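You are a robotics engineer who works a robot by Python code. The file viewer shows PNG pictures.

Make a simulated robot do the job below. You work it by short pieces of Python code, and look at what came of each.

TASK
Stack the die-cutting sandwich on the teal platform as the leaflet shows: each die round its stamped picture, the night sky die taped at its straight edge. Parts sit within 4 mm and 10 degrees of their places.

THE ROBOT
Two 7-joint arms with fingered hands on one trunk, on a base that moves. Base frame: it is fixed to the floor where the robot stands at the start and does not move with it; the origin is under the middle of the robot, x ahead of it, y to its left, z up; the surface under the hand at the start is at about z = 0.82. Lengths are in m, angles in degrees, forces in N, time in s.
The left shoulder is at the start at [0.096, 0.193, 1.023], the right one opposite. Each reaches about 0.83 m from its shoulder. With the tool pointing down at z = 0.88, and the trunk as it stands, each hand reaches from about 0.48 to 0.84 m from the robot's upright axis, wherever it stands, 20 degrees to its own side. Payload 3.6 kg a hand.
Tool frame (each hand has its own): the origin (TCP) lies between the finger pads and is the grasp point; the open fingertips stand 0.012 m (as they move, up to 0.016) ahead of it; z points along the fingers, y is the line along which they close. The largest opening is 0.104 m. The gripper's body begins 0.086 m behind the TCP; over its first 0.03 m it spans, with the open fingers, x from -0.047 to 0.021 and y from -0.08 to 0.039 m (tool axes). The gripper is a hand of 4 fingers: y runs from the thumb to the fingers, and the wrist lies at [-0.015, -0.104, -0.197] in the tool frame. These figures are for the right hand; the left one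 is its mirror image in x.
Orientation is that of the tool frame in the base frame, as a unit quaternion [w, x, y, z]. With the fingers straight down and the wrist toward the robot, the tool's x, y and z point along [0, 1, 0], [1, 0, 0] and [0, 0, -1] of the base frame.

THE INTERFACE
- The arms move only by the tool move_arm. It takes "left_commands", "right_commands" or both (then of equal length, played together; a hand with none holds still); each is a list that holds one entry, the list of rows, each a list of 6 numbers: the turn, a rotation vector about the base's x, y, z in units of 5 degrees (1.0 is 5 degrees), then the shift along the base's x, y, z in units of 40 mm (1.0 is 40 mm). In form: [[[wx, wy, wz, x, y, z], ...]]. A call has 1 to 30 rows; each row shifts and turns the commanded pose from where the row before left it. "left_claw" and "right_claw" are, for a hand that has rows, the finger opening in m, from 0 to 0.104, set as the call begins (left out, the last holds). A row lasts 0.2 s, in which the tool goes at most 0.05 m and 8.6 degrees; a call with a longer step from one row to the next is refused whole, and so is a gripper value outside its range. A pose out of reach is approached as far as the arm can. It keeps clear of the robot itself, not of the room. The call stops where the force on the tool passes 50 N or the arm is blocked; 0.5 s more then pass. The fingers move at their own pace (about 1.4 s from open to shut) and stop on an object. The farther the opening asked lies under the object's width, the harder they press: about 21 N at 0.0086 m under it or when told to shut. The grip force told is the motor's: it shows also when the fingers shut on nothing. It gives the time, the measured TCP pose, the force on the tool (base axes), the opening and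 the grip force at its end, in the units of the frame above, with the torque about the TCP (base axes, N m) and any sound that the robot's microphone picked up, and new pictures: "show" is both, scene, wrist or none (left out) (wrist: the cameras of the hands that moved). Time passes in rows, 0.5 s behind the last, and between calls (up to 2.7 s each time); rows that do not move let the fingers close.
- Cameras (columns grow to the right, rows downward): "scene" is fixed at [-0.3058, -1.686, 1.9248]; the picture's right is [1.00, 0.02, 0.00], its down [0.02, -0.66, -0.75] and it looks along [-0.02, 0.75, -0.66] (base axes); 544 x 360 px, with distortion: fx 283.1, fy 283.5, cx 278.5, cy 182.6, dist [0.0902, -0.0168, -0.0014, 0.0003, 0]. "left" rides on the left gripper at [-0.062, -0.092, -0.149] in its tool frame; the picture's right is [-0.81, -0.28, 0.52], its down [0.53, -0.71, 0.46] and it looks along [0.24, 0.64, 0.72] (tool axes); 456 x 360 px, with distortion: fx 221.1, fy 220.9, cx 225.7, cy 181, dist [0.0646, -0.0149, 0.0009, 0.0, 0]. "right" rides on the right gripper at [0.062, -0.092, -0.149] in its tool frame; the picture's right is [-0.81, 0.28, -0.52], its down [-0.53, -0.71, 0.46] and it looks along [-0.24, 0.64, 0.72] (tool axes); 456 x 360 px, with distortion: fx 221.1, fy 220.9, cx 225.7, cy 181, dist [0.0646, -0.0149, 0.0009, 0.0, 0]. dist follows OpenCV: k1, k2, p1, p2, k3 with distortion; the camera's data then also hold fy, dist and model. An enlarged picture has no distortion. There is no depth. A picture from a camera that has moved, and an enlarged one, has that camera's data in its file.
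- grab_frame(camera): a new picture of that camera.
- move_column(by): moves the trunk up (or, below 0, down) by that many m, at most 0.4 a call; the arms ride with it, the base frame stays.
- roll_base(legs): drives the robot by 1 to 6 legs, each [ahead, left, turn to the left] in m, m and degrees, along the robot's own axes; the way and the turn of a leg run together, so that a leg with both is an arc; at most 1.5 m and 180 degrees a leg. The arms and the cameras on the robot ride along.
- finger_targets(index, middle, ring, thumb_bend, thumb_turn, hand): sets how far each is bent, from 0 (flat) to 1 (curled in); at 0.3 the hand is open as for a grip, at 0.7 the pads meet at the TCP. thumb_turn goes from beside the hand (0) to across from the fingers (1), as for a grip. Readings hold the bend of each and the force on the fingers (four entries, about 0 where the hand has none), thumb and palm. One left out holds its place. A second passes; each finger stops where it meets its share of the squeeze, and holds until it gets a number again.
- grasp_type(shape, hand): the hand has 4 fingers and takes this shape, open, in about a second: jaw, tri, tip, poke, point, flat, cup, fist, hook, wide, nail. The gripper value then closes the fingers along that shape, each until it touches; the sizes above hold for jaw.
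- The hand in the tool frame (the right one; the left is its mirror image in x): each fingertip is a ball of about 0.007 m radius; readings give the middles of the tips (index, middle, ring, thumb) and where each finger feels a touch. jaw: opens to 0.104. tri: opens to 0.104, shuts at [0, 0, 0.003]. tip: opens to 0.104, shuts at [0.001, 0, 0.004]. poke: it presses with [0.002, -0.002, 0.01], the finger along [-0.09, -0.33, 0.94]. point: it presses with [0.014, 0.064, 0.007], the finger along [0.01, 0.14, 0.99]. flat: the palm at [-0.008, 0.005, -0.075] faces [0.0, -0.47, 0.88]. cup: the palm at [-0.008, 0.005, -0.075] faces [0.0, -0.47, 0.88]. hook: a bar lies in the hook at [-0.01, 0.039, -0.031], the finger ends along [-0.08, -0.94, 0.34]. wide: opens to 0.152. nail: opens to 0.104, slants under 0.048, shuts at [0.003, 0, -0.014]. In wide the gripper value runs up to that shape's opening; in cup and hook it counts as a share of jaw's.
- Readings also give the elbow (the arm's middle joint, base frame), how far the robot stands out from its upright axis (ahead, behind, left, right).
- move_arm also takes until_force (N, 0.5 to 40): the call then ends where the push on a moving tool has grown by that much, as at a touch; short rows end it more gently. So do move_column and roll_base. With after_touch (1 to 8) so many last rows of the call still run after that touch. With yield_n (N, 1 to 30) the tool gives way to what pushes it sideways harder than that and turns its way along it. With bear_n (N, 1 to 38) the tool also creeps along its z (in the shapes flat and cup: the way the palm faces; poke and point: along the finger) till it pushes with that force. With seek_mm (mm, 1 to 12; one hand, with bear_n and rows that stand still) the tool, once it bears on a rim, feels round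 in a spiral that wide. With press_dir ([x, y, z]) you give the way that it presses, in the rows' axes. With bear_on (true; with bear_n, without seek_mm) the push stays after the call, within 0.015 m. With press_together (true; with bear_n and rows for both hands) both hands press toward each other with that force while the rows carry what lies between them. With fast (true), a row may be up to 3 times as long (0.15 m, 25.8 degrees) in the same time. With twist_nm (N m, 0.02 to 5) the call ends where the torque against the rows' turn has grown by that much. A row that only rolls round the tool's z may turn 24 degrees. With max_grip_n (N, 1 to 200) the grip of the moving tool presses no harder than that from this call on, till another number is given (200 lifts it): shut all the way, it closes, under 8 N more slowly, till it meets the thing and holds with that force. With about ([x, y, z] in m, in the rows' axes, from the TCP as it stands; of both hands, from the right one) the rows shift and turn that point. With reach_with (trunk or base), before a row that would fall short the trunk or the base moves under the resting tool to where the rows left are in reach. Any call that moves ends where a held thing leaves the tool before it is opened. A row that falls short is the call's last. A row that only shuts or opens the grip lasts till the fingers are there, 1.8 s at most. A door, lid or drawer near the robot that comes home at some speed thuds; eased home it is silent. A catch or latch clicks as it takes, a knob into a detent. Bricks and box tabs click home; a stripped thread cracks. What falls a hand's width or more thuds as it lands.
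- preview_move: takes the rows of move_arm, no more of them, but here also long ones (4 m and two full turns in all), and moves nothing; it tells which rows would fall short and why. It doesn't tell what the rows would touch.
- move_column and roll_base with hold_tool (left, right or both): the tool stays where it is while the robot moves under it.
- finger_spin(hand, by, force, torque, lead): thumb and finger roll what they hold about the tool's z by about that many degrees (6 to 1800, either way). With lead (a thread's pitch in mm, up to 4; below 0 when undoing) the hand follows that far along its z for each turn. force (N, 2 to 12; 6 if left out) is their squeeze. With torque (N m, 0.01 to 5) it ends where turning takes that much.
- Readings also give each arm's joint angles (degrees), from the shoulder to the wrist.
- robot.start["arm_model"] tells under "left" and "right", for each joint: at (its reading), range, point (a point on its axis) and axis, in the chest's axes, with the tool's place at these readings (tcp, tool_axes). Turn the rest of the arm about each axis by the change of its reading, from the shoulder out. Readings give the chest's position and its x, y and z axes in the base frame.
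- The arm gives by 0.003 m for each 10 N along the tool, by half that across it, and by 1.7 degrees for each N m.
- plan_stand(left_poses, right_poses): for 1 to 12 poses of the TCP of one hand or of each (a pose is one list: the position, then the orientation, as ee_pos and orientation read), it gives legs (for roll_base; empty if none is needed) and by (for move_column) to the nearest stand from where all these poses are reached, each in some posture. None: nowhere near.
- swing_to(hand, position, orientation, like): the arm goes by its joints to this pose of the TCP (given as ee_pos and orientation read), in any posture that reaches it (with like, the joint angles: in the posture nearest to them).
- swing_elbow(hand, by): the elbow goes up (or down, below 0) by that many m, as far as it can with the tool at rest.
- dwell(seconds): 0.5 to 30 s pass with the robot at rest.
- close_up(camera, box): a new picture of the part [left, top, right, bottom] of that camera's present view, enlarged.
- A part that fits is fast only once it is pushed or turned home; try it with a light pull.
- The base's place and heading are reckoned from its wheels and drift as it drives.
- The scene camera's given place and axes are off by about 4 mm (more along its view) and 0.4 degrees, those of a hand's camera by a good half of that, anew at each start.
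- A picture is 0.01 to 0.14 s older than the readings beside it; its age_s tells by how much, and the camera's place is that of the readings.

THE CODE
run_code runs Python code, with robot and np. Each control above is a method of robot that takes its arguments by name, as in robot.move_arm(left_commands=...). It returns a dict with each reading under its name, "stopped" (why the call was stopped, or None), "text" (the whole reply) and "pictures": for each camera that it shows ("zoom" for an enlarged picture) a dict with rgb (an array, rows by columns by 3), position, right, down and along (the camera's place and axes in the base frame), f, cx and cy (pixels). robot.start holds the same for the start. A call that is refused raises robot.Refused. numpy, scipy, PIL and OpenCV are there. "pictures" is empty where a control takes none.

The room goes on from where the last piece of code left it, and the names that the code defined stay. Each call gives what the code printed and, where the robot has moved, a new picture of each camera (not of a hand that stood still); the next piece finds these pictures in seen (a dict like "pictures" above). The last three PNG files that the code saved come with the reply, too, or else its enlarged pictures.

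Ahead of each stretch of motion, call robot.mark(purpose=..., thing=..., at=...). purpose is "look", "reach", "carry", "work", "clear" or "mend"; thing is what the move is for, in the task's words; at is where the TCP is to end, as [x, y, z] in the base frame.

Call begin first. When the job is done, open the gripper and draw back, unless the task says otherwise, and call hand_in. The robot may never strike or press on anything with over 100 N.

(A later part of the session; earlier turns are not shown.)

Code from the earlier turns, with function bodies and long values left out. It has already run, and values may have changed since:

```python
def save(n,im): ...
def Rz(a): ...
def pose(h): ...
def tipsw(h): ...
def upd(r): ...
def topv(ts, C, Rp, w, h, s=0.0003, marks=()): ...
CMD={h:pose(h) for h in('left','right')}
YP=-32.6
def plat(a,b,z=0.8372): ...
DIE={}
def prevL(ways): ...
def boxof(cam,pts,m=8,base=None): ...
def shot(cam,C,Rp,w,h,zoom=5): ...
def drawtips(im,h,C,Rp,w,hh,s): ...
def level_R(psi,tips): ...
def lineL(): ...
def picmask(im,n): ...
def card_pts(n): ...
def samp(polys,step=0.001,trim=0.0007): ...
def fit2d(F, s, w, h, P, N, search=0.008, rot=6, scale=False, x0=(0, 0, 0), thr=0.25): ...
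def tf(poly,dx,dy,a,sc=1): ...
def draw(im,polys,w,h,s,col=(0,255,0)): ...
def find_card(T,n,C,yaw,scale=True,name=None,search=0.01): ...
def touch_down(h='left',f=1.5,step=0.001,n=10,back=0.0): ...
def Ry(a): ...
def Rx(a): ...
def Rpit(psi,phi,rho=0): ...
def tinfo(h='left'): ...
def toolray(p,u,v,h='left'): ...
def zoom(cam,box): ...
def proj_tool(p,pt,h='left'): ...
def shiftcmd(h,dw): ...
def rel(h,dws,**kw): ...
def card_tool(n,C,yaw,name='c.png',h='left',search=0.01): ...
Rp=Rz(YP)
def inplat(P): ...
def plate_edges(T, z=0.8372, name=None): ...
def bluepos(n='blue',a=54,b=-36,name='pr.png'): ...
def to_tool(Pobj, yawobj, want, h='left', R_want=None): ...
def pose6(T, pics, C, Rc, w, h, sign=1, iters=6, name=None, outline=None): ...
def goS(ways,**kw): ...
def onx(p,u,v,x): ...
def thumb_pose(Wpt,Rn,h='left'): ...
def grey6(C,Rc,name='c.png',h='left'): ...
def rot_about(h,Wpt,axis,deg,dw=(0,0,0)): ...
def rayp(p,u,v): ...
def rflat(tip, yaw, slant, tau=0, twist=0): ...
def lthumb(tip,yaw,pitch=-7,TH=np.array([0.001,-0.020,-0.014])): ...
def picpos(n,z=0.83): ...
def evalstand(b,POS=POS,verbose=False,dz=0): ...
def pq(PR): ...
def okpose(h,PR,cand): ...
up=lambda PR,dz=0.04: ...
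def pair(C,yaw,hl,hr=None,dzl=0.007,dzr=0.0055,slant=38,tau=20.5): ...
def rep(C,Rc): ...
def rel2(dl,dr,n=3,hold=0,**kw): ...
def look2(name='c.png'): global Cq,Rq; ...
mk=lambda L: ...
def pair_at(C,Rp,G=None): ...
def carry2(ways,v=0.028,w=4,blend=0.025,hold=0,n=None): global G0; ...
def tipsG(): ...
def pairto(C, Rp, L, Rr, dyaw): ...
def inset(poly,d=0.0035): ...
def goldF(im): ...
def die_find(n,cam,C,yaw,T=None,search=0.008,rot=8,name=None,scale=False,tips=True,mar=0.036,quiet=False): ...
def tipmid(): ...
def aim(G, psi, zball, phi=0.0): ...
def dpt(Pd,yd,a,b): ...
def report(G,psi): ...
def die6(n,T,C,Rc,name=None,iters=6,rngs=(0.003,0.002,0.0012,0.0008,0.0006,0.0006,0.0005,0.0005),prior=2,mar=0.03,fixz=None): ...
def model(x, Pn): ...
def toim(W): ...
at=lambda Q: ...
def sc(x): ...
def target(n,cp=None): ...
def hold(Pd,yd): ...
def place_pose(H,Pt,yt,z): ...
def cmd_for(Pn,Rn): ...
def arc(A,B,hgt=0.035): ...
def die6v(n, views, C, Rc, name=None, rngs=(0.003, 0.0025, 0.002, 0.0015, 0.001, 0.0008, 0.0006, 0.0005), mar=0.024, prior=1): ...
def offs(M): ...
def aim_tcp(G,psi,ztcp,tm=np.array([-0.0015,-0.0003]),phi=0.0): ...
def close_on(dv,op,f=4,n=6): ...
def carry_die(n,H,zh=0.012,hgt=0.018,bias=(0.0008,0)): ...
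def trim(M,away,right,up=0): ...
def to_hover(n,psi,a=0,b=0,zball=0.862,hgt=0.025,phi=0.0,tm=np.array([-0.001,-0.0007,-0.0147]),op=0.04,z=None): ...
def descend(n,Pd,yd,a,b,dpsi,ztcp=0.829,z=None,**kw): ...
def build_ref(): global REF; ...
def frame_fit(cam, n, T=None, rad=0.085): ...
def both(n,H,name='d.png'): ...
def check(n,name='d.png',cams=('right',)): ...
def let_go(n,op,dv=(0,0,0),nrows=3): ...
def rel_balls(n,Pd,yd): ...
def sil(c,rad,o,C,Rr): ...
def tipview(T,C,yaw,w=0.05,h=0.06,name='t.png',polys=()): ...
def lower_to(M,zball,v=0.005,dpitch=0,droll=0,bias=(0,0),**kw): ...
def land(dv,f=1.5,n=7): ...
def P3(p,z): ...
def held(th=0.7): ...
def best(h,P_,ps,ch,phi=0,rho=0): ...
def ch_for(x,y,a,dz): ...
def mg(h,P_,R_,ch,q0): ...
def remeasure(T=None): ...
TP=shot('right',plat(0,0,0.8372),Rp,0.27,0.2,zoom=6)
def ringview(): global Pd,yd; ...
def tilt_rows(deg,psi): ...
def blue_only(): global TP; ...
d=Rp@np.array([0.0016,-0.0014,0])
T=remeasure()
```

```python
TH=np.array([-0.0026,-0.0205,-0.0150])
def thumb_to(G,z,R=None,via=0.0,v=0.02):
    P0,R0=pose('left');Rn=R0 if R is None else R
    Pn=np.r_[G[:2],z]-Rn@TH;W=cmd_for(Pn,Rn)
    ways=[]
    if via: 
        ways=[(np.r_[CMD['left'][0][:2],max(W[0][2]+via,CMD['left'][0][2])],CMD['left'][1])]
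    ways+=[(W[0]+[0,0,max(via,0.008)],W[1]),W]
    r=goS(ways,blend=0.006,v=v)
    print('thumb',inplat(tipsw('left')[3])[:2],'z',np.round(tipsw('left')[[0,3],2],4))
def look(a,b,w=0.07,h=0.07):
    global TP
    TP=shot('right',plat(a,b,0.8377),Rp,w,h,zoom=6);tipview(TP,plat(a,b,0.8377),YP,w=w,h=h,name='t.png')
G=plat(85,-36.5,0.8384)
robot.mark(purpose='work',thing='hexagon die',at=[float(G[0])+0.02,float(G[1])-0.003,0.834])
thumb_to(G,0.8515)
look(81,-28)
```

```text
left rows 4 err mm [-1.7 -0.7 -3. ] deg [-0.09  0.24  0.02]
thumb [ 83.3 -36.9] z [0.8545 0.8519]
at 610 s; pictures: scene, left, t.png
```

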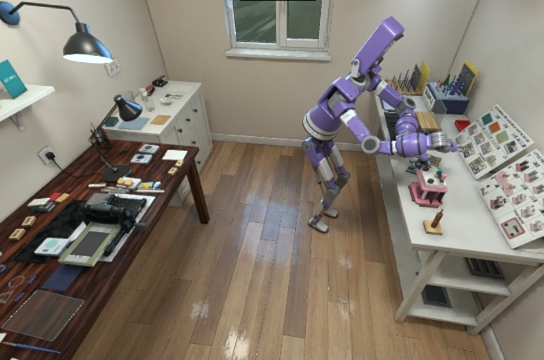

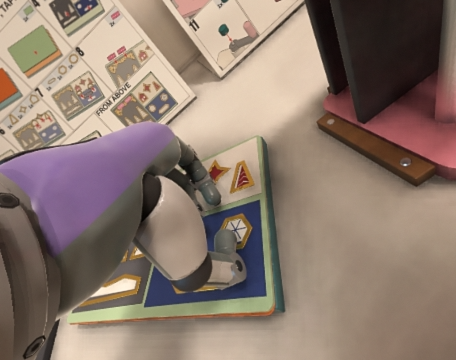

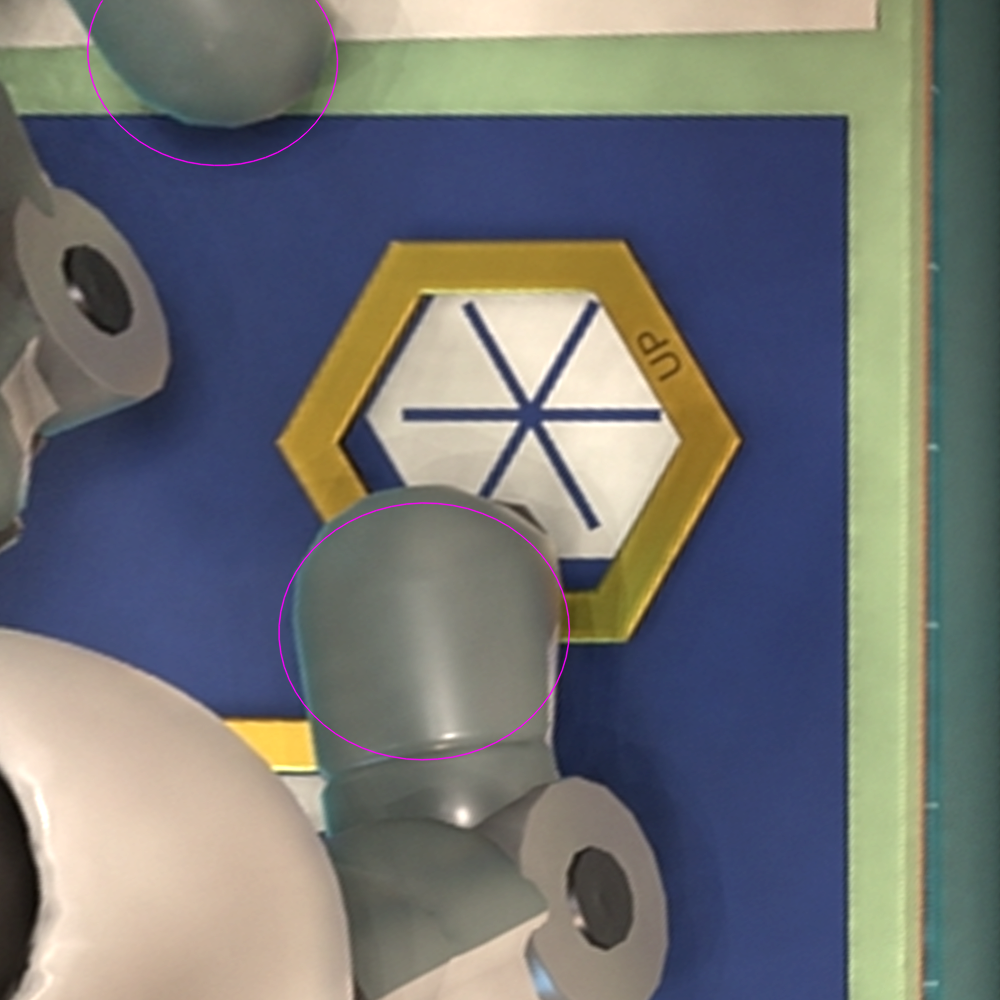

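```python
land(Rp@np.array([0.001,0,0])+[0,0,-0.002],f=1.2,n=7)
d=Rp@np.array([0.0018,-0.0012,0])
r=rel('left',[[0,0,0]]+[d/2]*2+[[0,0,0]]*2,bear_n=1.2)
tinfo();blue_only();check('hex',name=None)
look(81,-28)
```

```text
stopped in row 6 (left hand): the force on the tool changed by as much as was asked; the commanded pose now lies on the row's line, as far along as the tool got
t 611.3 pos [0.5106, -0.3354, 0.8328] F [-1.4, 0.1, 1.6] open 0.0254 grip 0.1 ff [0.0, 0.1, 0.0, 0.0, 1.3, 0.0]
   tips mm [[-2.1, 20.1, -13.8], [9.2, -4.3, -47.4], [24.7, -6.8, -54.8], [-1.9, -19.7, -14.8]] z [0.8488 0.8794 0.8864 0.8452]
   touch-tip (tool mm) [None, None, None, [3.1, -2.8, 7.9]]
t 612.7 pos [0.5127, -0.3387, 0.8349] F [0.0, 0.5, 3.0] open 0.0257 grip 0.0 ff [0.1, 0.0, 0.0, 0.0, 2.6, 0.1]
   tips mm [[-2.1, 20.1, -13.8], [9.2, -4.3, -47.4], [24.7, -6.8, -54.8], [-2.0, -21.5, -14.9]] z [0.8509 0.8815 0.8885 0.8472]
   touch-tip (tool mm) [None, None, None, [3.9, -1.6, 8.3]]
blue [ 51.4 -34.8] 0.1 0.44
hex right lies: away 0.0 right -0.2 yaw 1.6 (frame fit 0.35)
at 613 s; pictures: scene, left, pe.png, t.png
```

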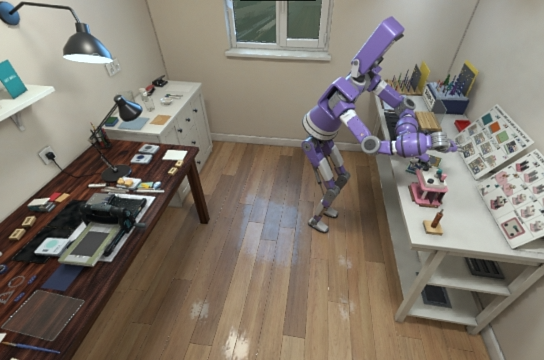

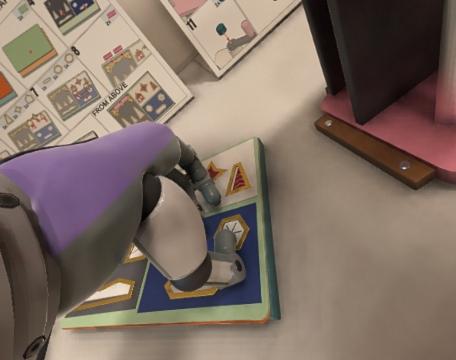

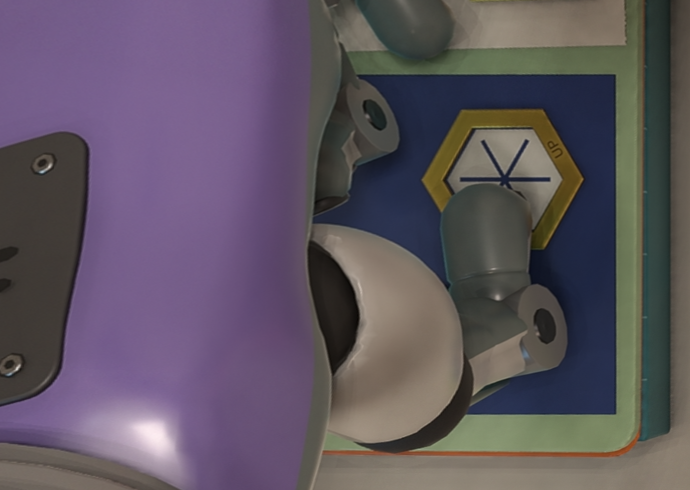

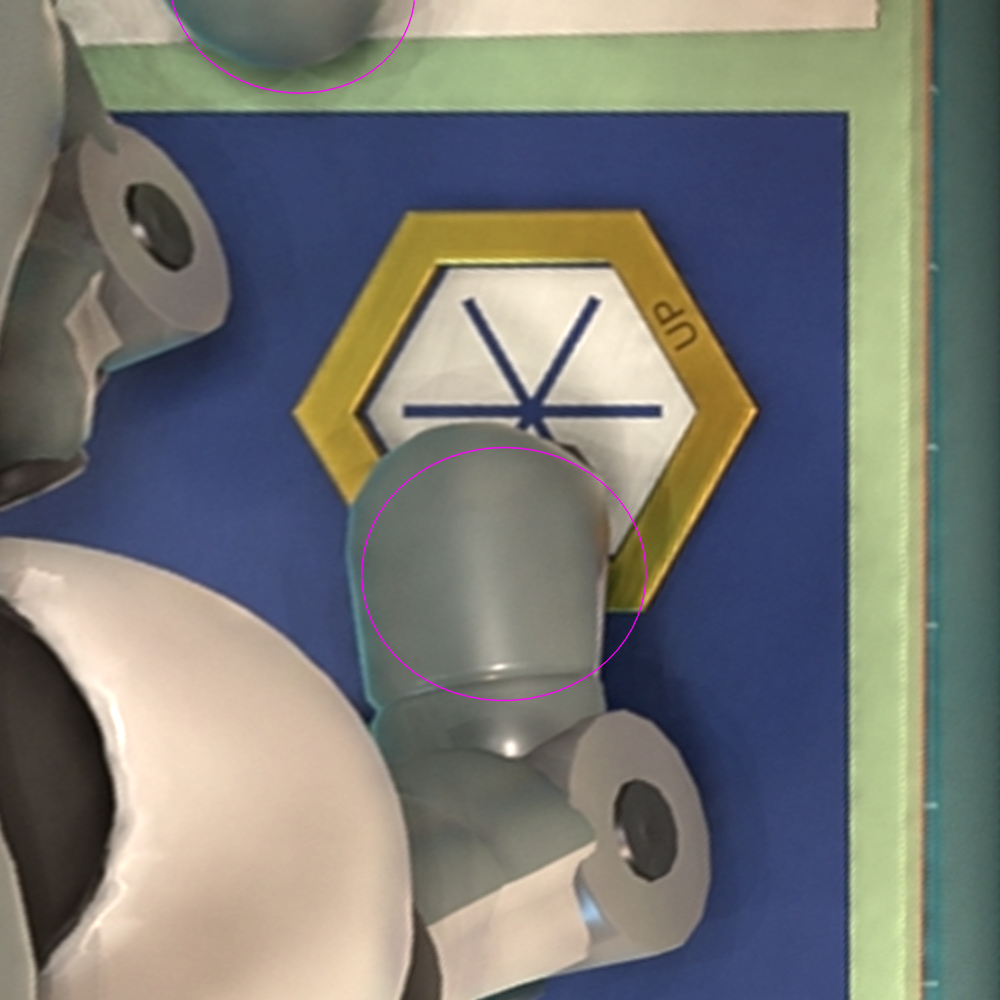

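```python
G=plat(20.5,-35.8,0.8384)
robot.mark(purpose='work',thing='circle die',at=[float(G[0])+0.02,float(G[1])-0.003,0.834])
thumb_to(G,0.8515,via=0.008)
look(18,-28)
```

```text
left rows 6 err mm [-0.5  1.1 -0.8] deg [-0.08  0.24 -0.14]
thumb [ 19.1 -39.7] z [0.8521 0.8484]
at 614 s; pictures: scene, left, t.png
```

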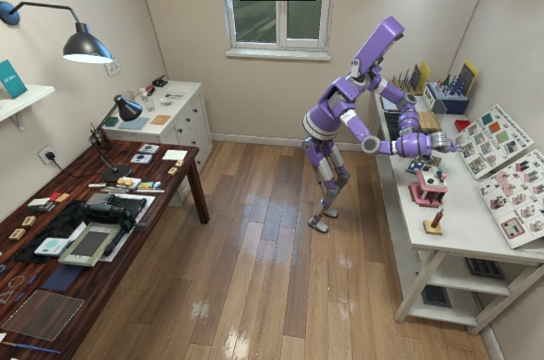

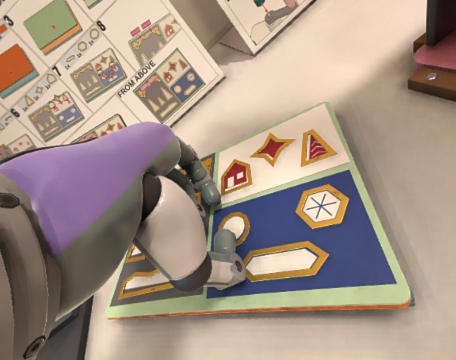

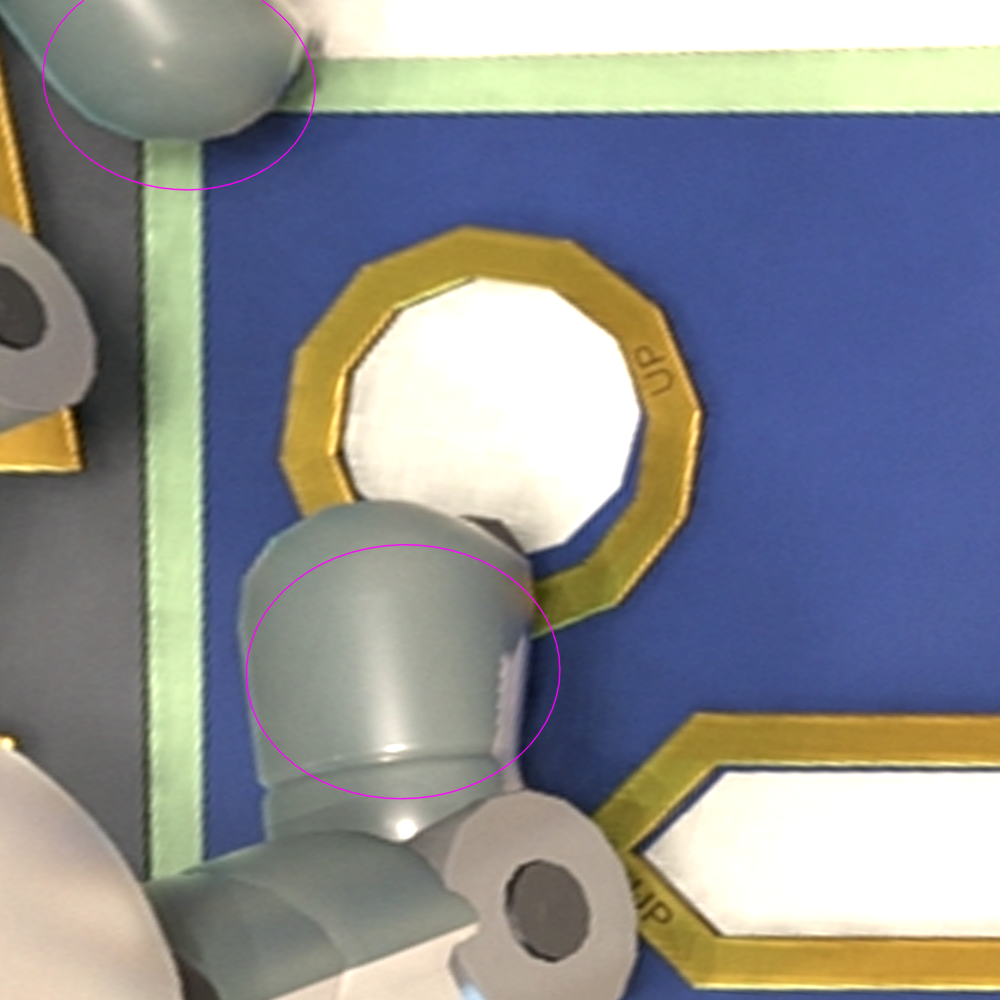

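```python
land(Rp@np.array([0.003,-0.0005,0])+[0,0,-0.0005],f=1.2,n=8)
def drag(da,db,dyaw=0,n=3,f=1.2):
    d=Rp@np.array([db,-da,0])/1000
    P,R=pose('left');ab=R@(TH+[0.0035,-0.002,0.008])
    rows=[[0.]*6]+[[0,0,dyaw/5/n]+list(d/n/0.04)]*n+[[0.]*6]*2
    kw=dict(about=[float(x) for x in ab]) if dyaw else {}
    r=upd(robot.move_arm(left_commands=[rows],bear_n=f,**kw))
    if r['stopped']: print(r['stopped'])
    CMD['left']=(pose('left')[0],Rz(dyaw)@CMD['left'][1]);tinfo()
drag(-2.0,1.7,-6,n=4)
check('circle',name=None);look(18,-28)
```

```text
stopped in row 6 (left hand): the force on the tool changed by as much as was asked; the commanded pose now lies on the row's line, as far along as the tool got
t 616.2 pos [0.5465, -0.2806, 0.8347] F [0.3, -0.2, 1.3] open 0.0253 grip 0.0 ff [0.0, 0.1, 0.1, 0.0, 1.3, 0.0]
   tips mm [[-2.1, 20.1, -13.8], [9.2, -4.3, -47.4], [24.7, -6.8, -54.8], [-2.3, -19.9, -15.3]] z [0.8507 0.8813 0.8883 0.8476]
   touch-tip (tool mm) [None, None, None, [5.0, -3.0, 8.5]]
t 617.9 pos [0.55, -0.2828, 0.8347] F [0.0, 0.3, 1.0] open 0.0253 grip 0.1 ff [0.1, 0.0, 0.1, 0.0, 0.2, 0.0]
   tips mm [[-2.1, 20.1, -13.8], [9.2, -4.3, -47.4], [24.7, -6.8, -54.8], [-1.3, -21.4, -14.6]] z [0.8507 0.8813 0.8884 0.8468]
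   touch-tip (tool mm) [None, None, None, None]
circle right lies: away -0.6 right -0.9 yaw 6.3 (frame fit 0.52)
at 618 s; pictures: scene, left, t.png
```

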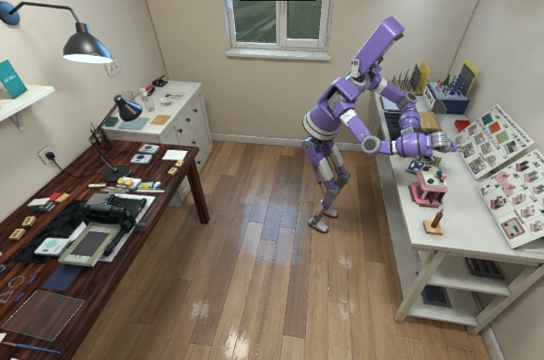

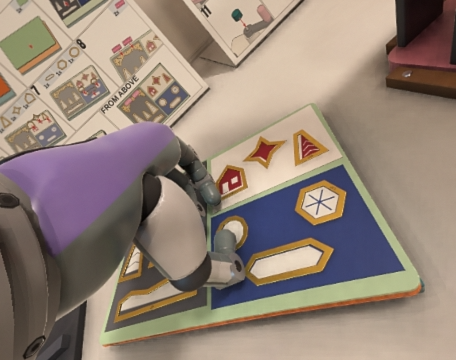

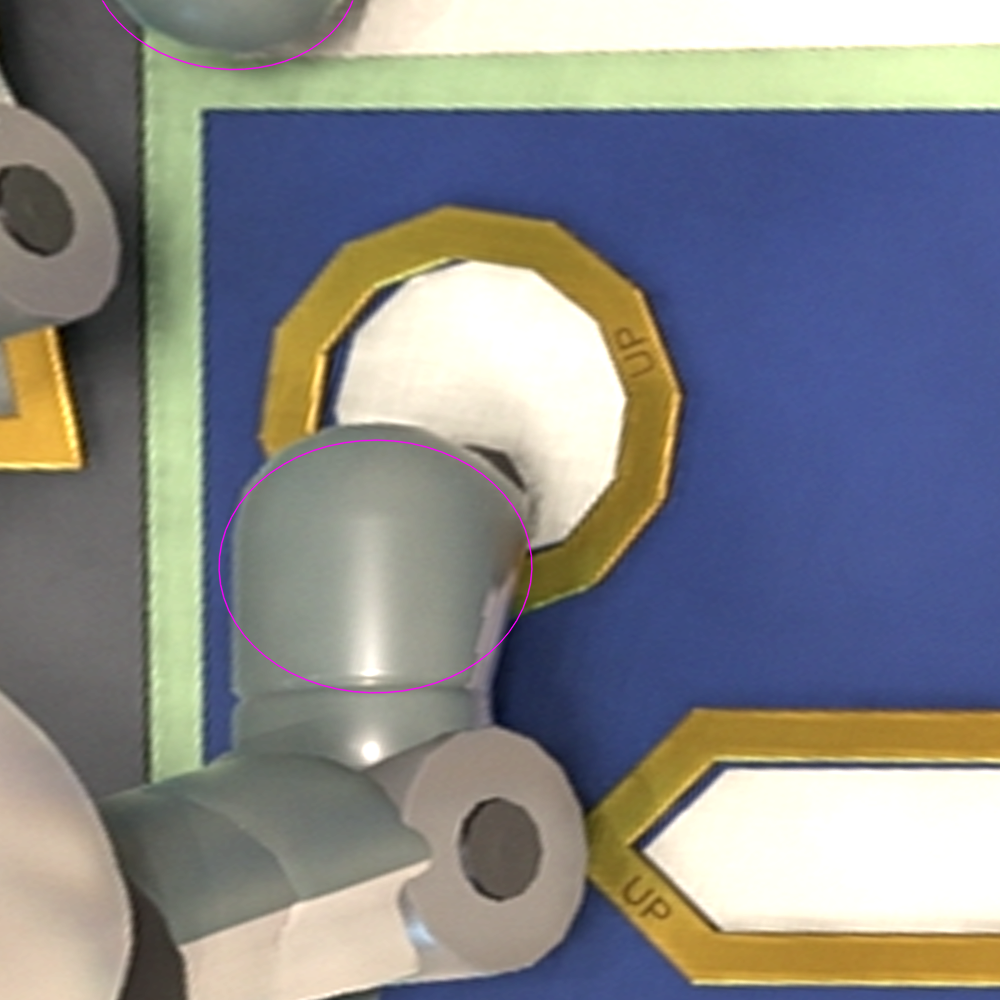

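```python
G=plat(23,14.5,0.8384)
robot.mark(purpose='work',thing='house die',at=[float(G[0])+0.02,float(G[1])-0.003,0.834])
thumb_to(G,0.8515,via=0.008)
look(22,26)
```

```text
left rows 5 err mm [-0.4 -1.9  2. ] deg [ 0.14  0.31 -0.22]
thumb [23.7 14.1] z [0.8569 0.853 ]
at 619 s; pictures: scene, left, t.png
```

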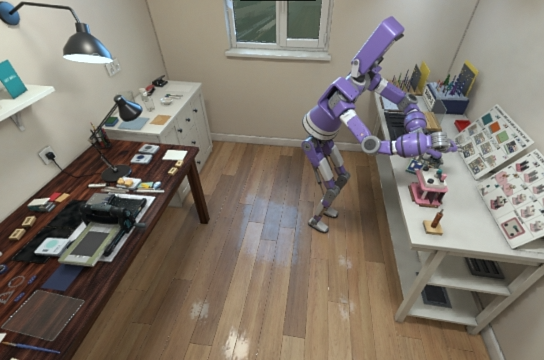

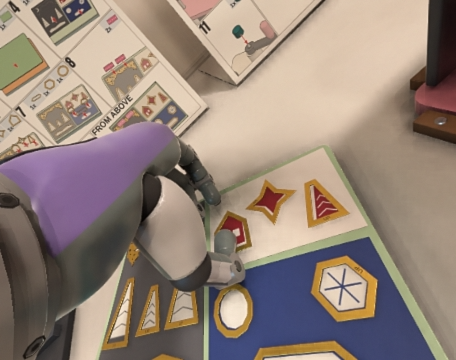

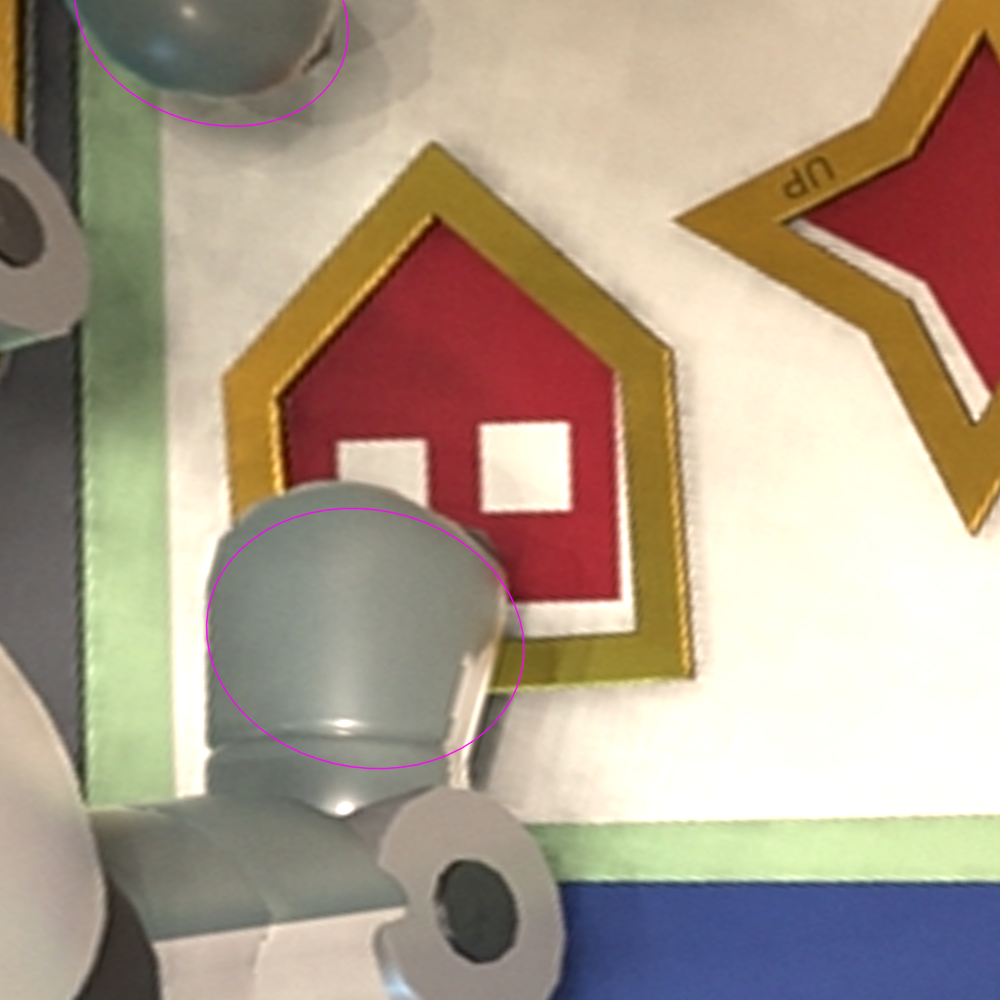

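```python
land([0,0,-0.002],f=1.2,n=8)
drag(-0.7,2.2,0,n=2)
check('house',name=None);look(22,26)
```

```text
stopped in row 6 (left hand): the force on the tool changed by as much as was asked; the commanded pose now lies on the row's line, as far along as the tool got
t 621.0 pos [0.5838, -0.3122, 0.8342] F [0.4, -0.2, -0.7] open 0.0256 grip 0.1 ff [0.1, 0.1, 0.1, 0.0, 0.0, 0.0]
   tips mm [[-2.1, 20.1, -13.8], [9.2, -4.3, -47.4], [24.7, -6.8, -54.8], [-2.9, -21.5, -15.4]] z [0.8502 0.8808 0.8879 0.8471]
   touch-tip (tool mm) [None, None, None, None]
t 622.3 pos [0.5869, -0.3141, 0.8354] F [0.1, -0.2, 0.5] open 0.0259 grip 0.0 ff [0.0, 0.0, 0.0, 0.0, 0.5, 0.0]
   tips mm [[-2.1, 20.1, -13.8], [9.2, -4.3, -47.4], [24.7, -6.8, -54.8], [-1.8, -21.0, -15.3]] z [0.8514 0.882  0.8891 0.8483]
   touch-tip (tool mm) [None, None, None, [4.6, -2.3, 7.4]]
house right lies: away -1.4 right 0.0 yaw 2.7 (frame fit 0.47)
at 622 s; pictures: scene, left, t.png
```

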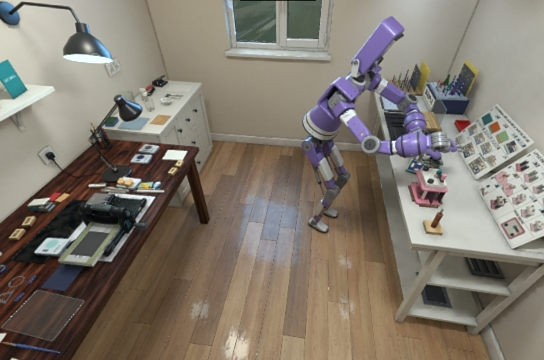

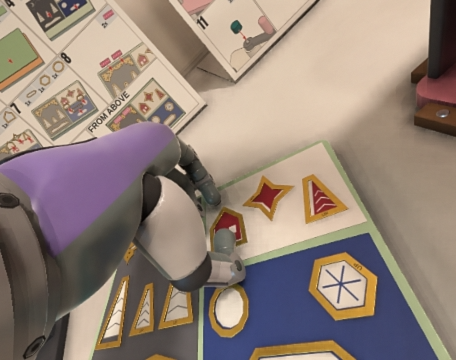

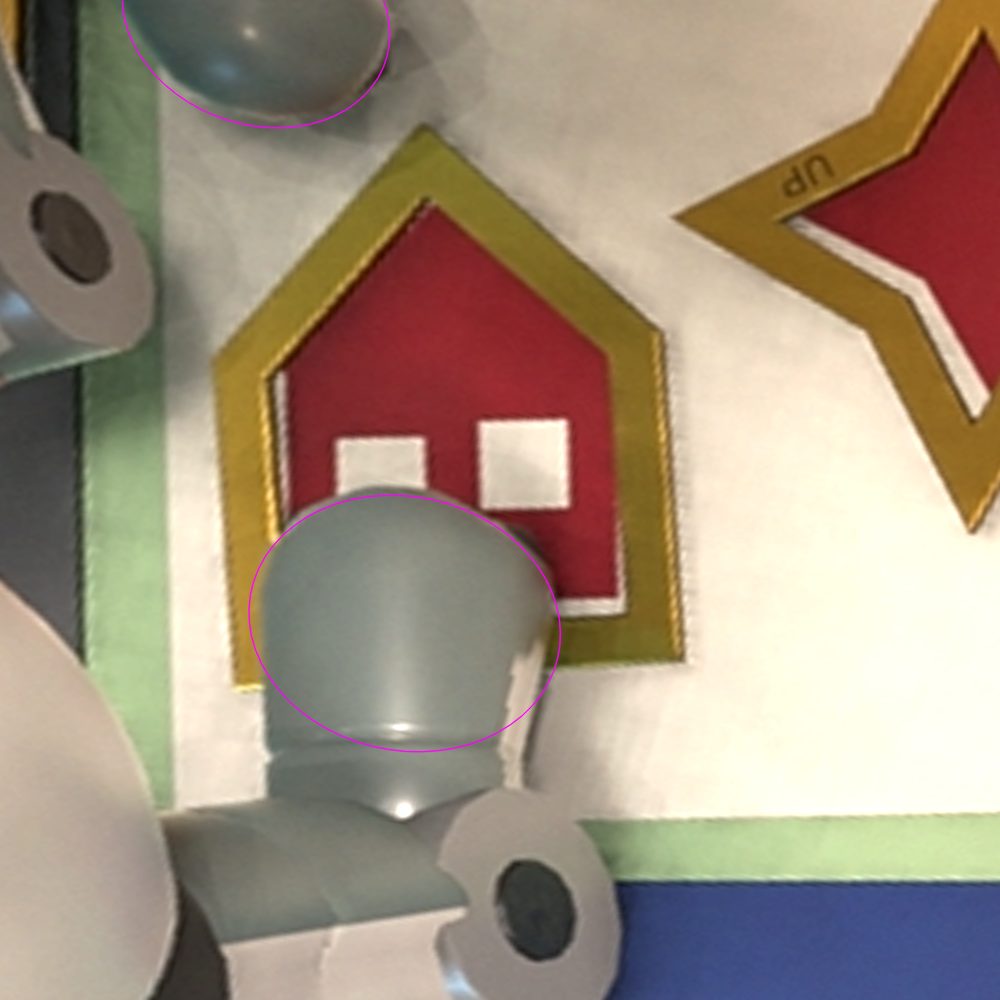

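```python
r=rel('left',[Rp@np.array([0.0009,0,0]),[0,0,0]],bear_n=1.2);CMD['left']=(pose('left')[0],CMD['left'][1])
check('house',name=None)
G=plat(-56,26,0.8377)
robot.mark(purpose='work',thing='grey card',at=[float(G[0])+0.02,float(G[1])-0.003,0.834])
thumb_to(G,0.8515,via=0.008)
look(-56,20,0.12,0.13)
```

```text
house right lies: away -1.1 right -0.5 yaw 2.8 (frame fit 0.46)
left rows 7 err mm [-1.5 -0.6  0.9] deg [ 0.15  0.31 -0.38]
thumb [-55.4  24.4] z [0.8558 0.8526]
at 625 s; pictures: scene, left, t.png
```

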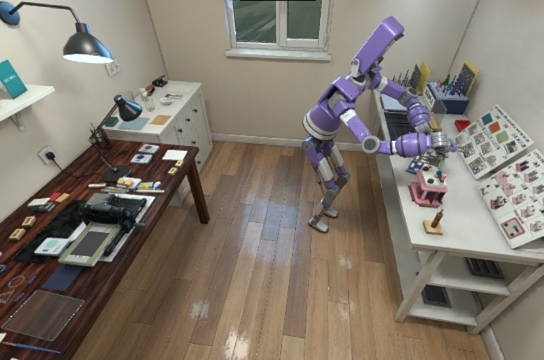

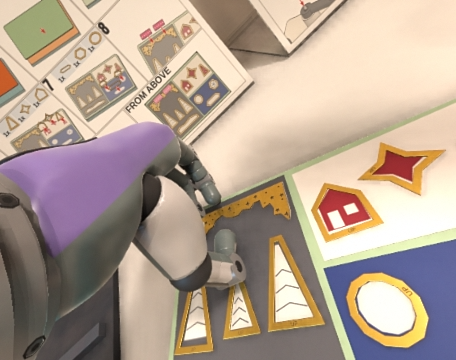

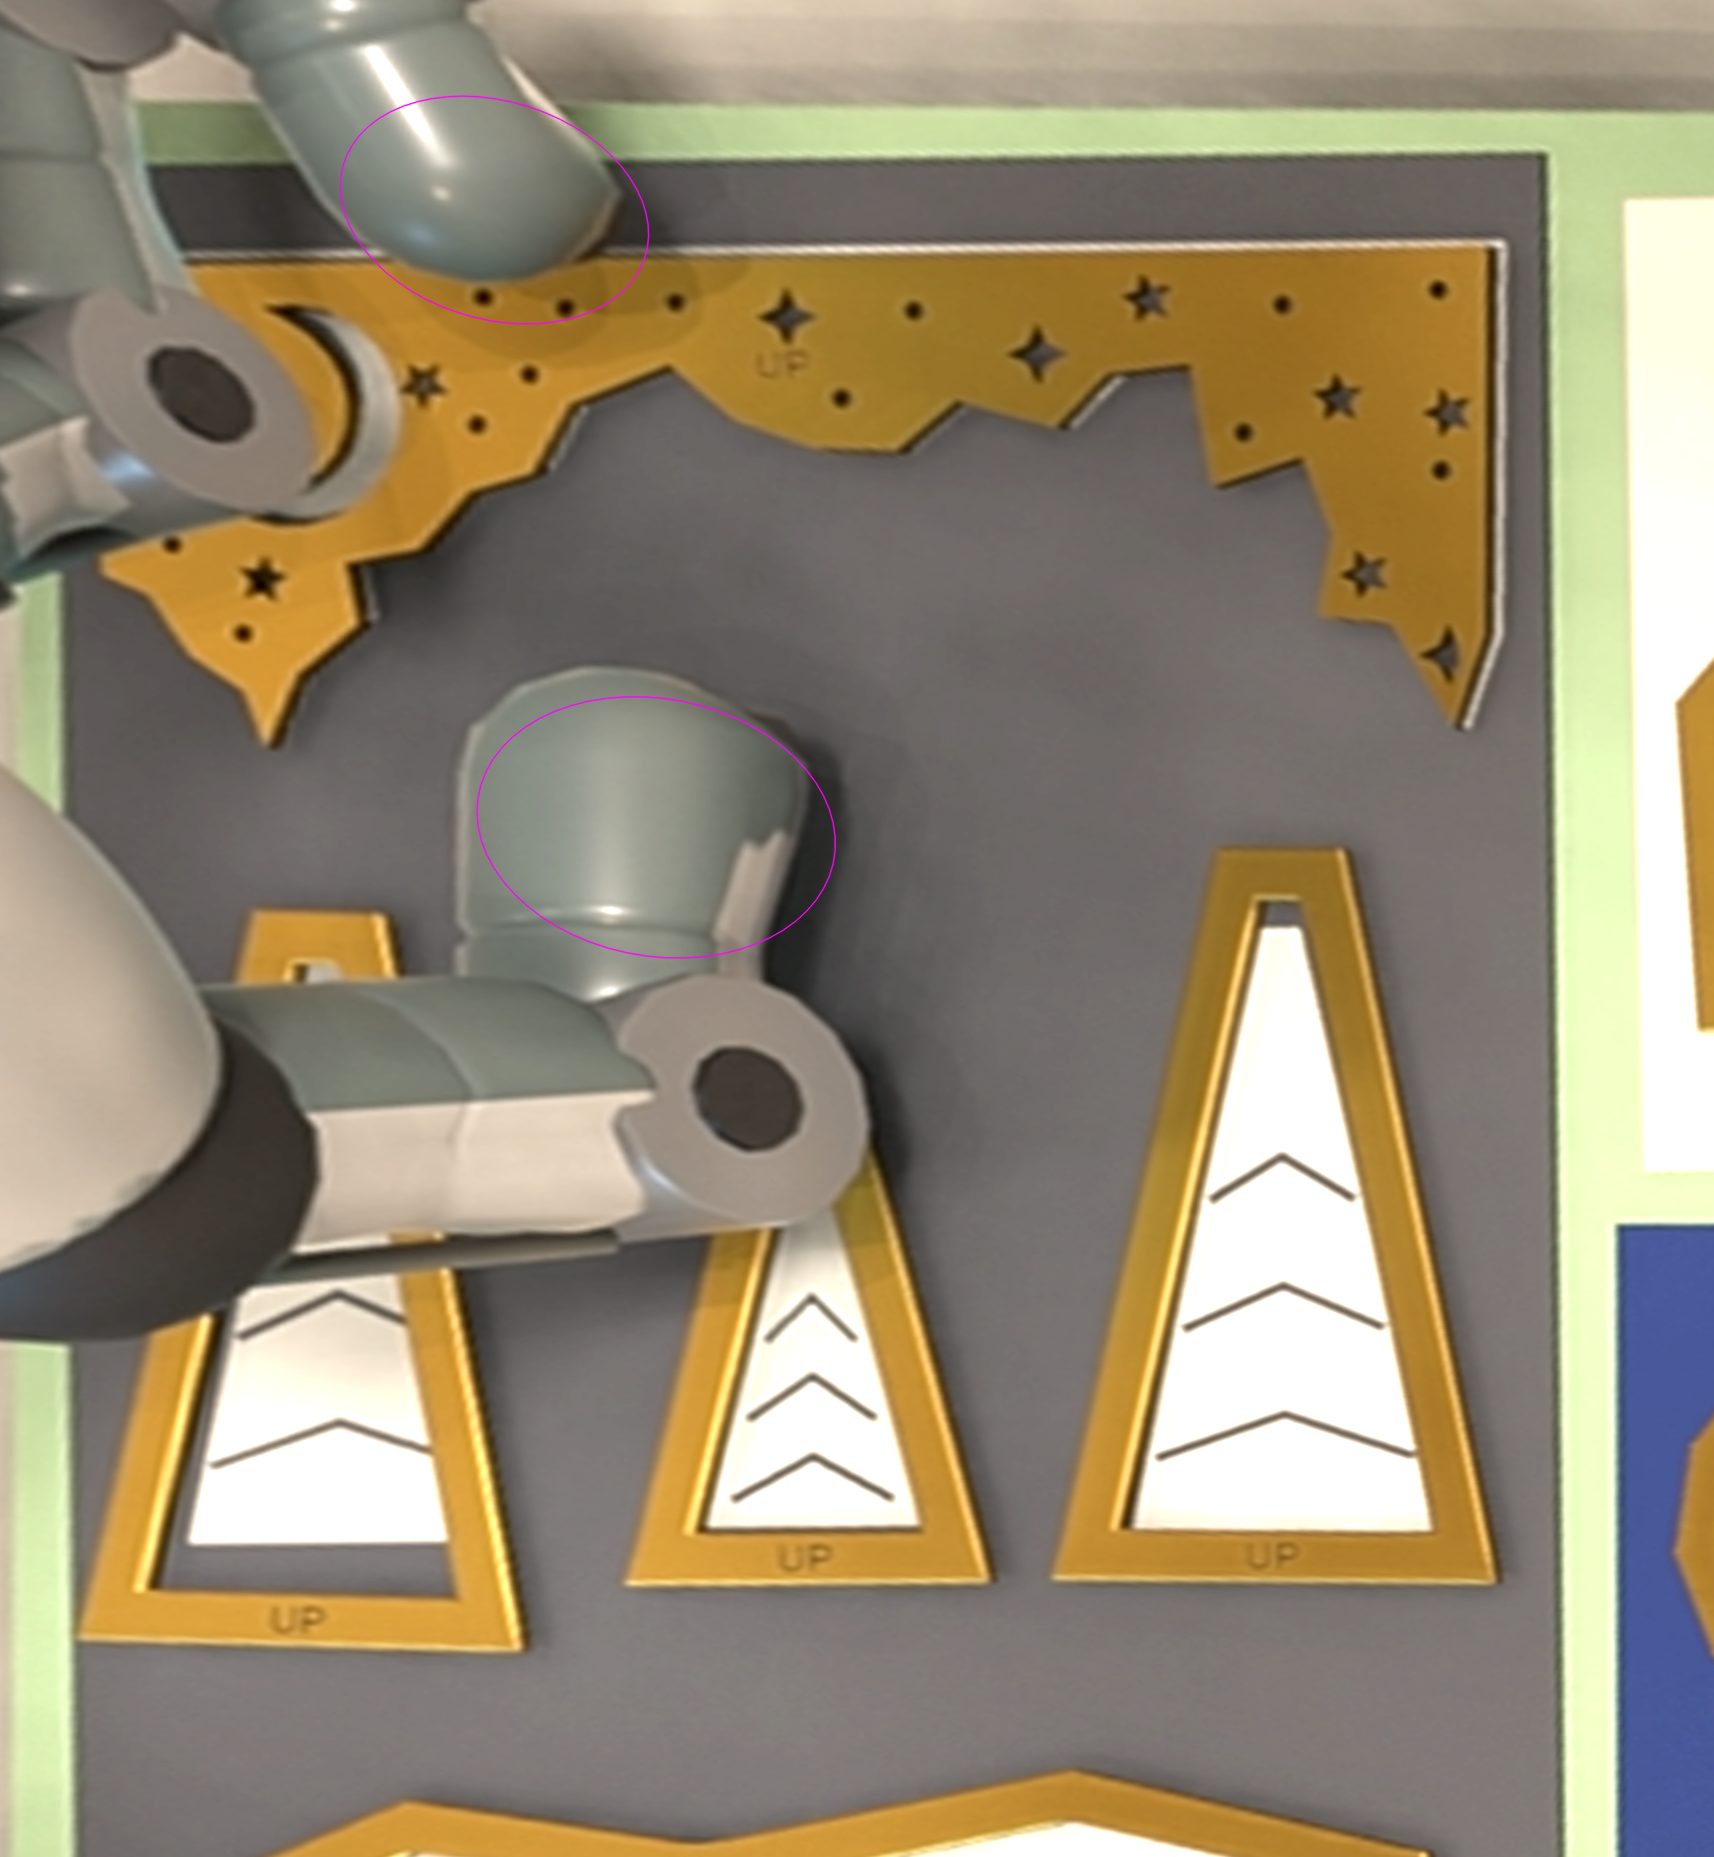

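```python
land([0,0,-0.002],f=1.2,n=8)
drag(0.5,-2.3,0,n=3,f=1.5)
T=remeasure()
for n in ['tall1','small1','tall2','cloud','sky']: check(n,name=None)
look(-56,10,0.12,0.14)
```

```text
stopped in row 9 (left hand): the force on the tool changed by as much as was asked; the commanded pose now lies on the row's line, as far along as the tool got
t 627.1 pos [0.6377, -0.2522, 0.834] F [0.2, 0.3, -0.4] open 0.0258 grip 0.2 ff [0.0, 0.1, 0.1, 0.0, 0.3, 0.0]
   tips mm [[-2.1, 20.1, -13.8], [9.2, -4.3, -47.4], [24.7, -6.8, -54.8], [-1.8, -21.0, -15.3]] z [0.85   0.8806 0.8877 0.8468]
   touch-tip (tool mm) [None, None, None, None]
t 628.5 pos [0.6367, -0.2515, 0.8344] F [0.5, -0.7, 3.5] open 0.0254 grip 0.1 ff [0.0, 0.0, 0.0, 0.0, 2.7, 0.0]
   tips mm [[-2.1, 20.1, -13.8], [9.2, -4.3, -47.4], [24.7, -6.8, -54.8], [-1.7, -20.1, -14.8]] z [0.8504 0.881  0.8881 0.8468]
   touch-tip (tool mm) [None, None, None, [2.8, -1.2, 7.2]]
grey [-59.1   3.5] 0.62 0.77
white [52.3 37.9] 1.21 1.0
blue [ 51.2 -34.8] 0.04 1.0
tall1 right lies: away -2.5 right -1.2 yaw -3.1 (frame fit 0.51)
small1 right lies: away -0.7 right 0.7 yaw -0.1 (frame fit 0.62)
tall2 right lies: away 1.0 right 0.4 yaw 0.5 (frame fit 0.62)
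cloud right lies: away -1.8 right 0.5 yaw 2.0 (frame fit 0.62)
sky right lies: away -0.7 right -0.3 yaw 0.4 (frame fit 0.51)
at 629 s; pictures: scene, left, t.png
```

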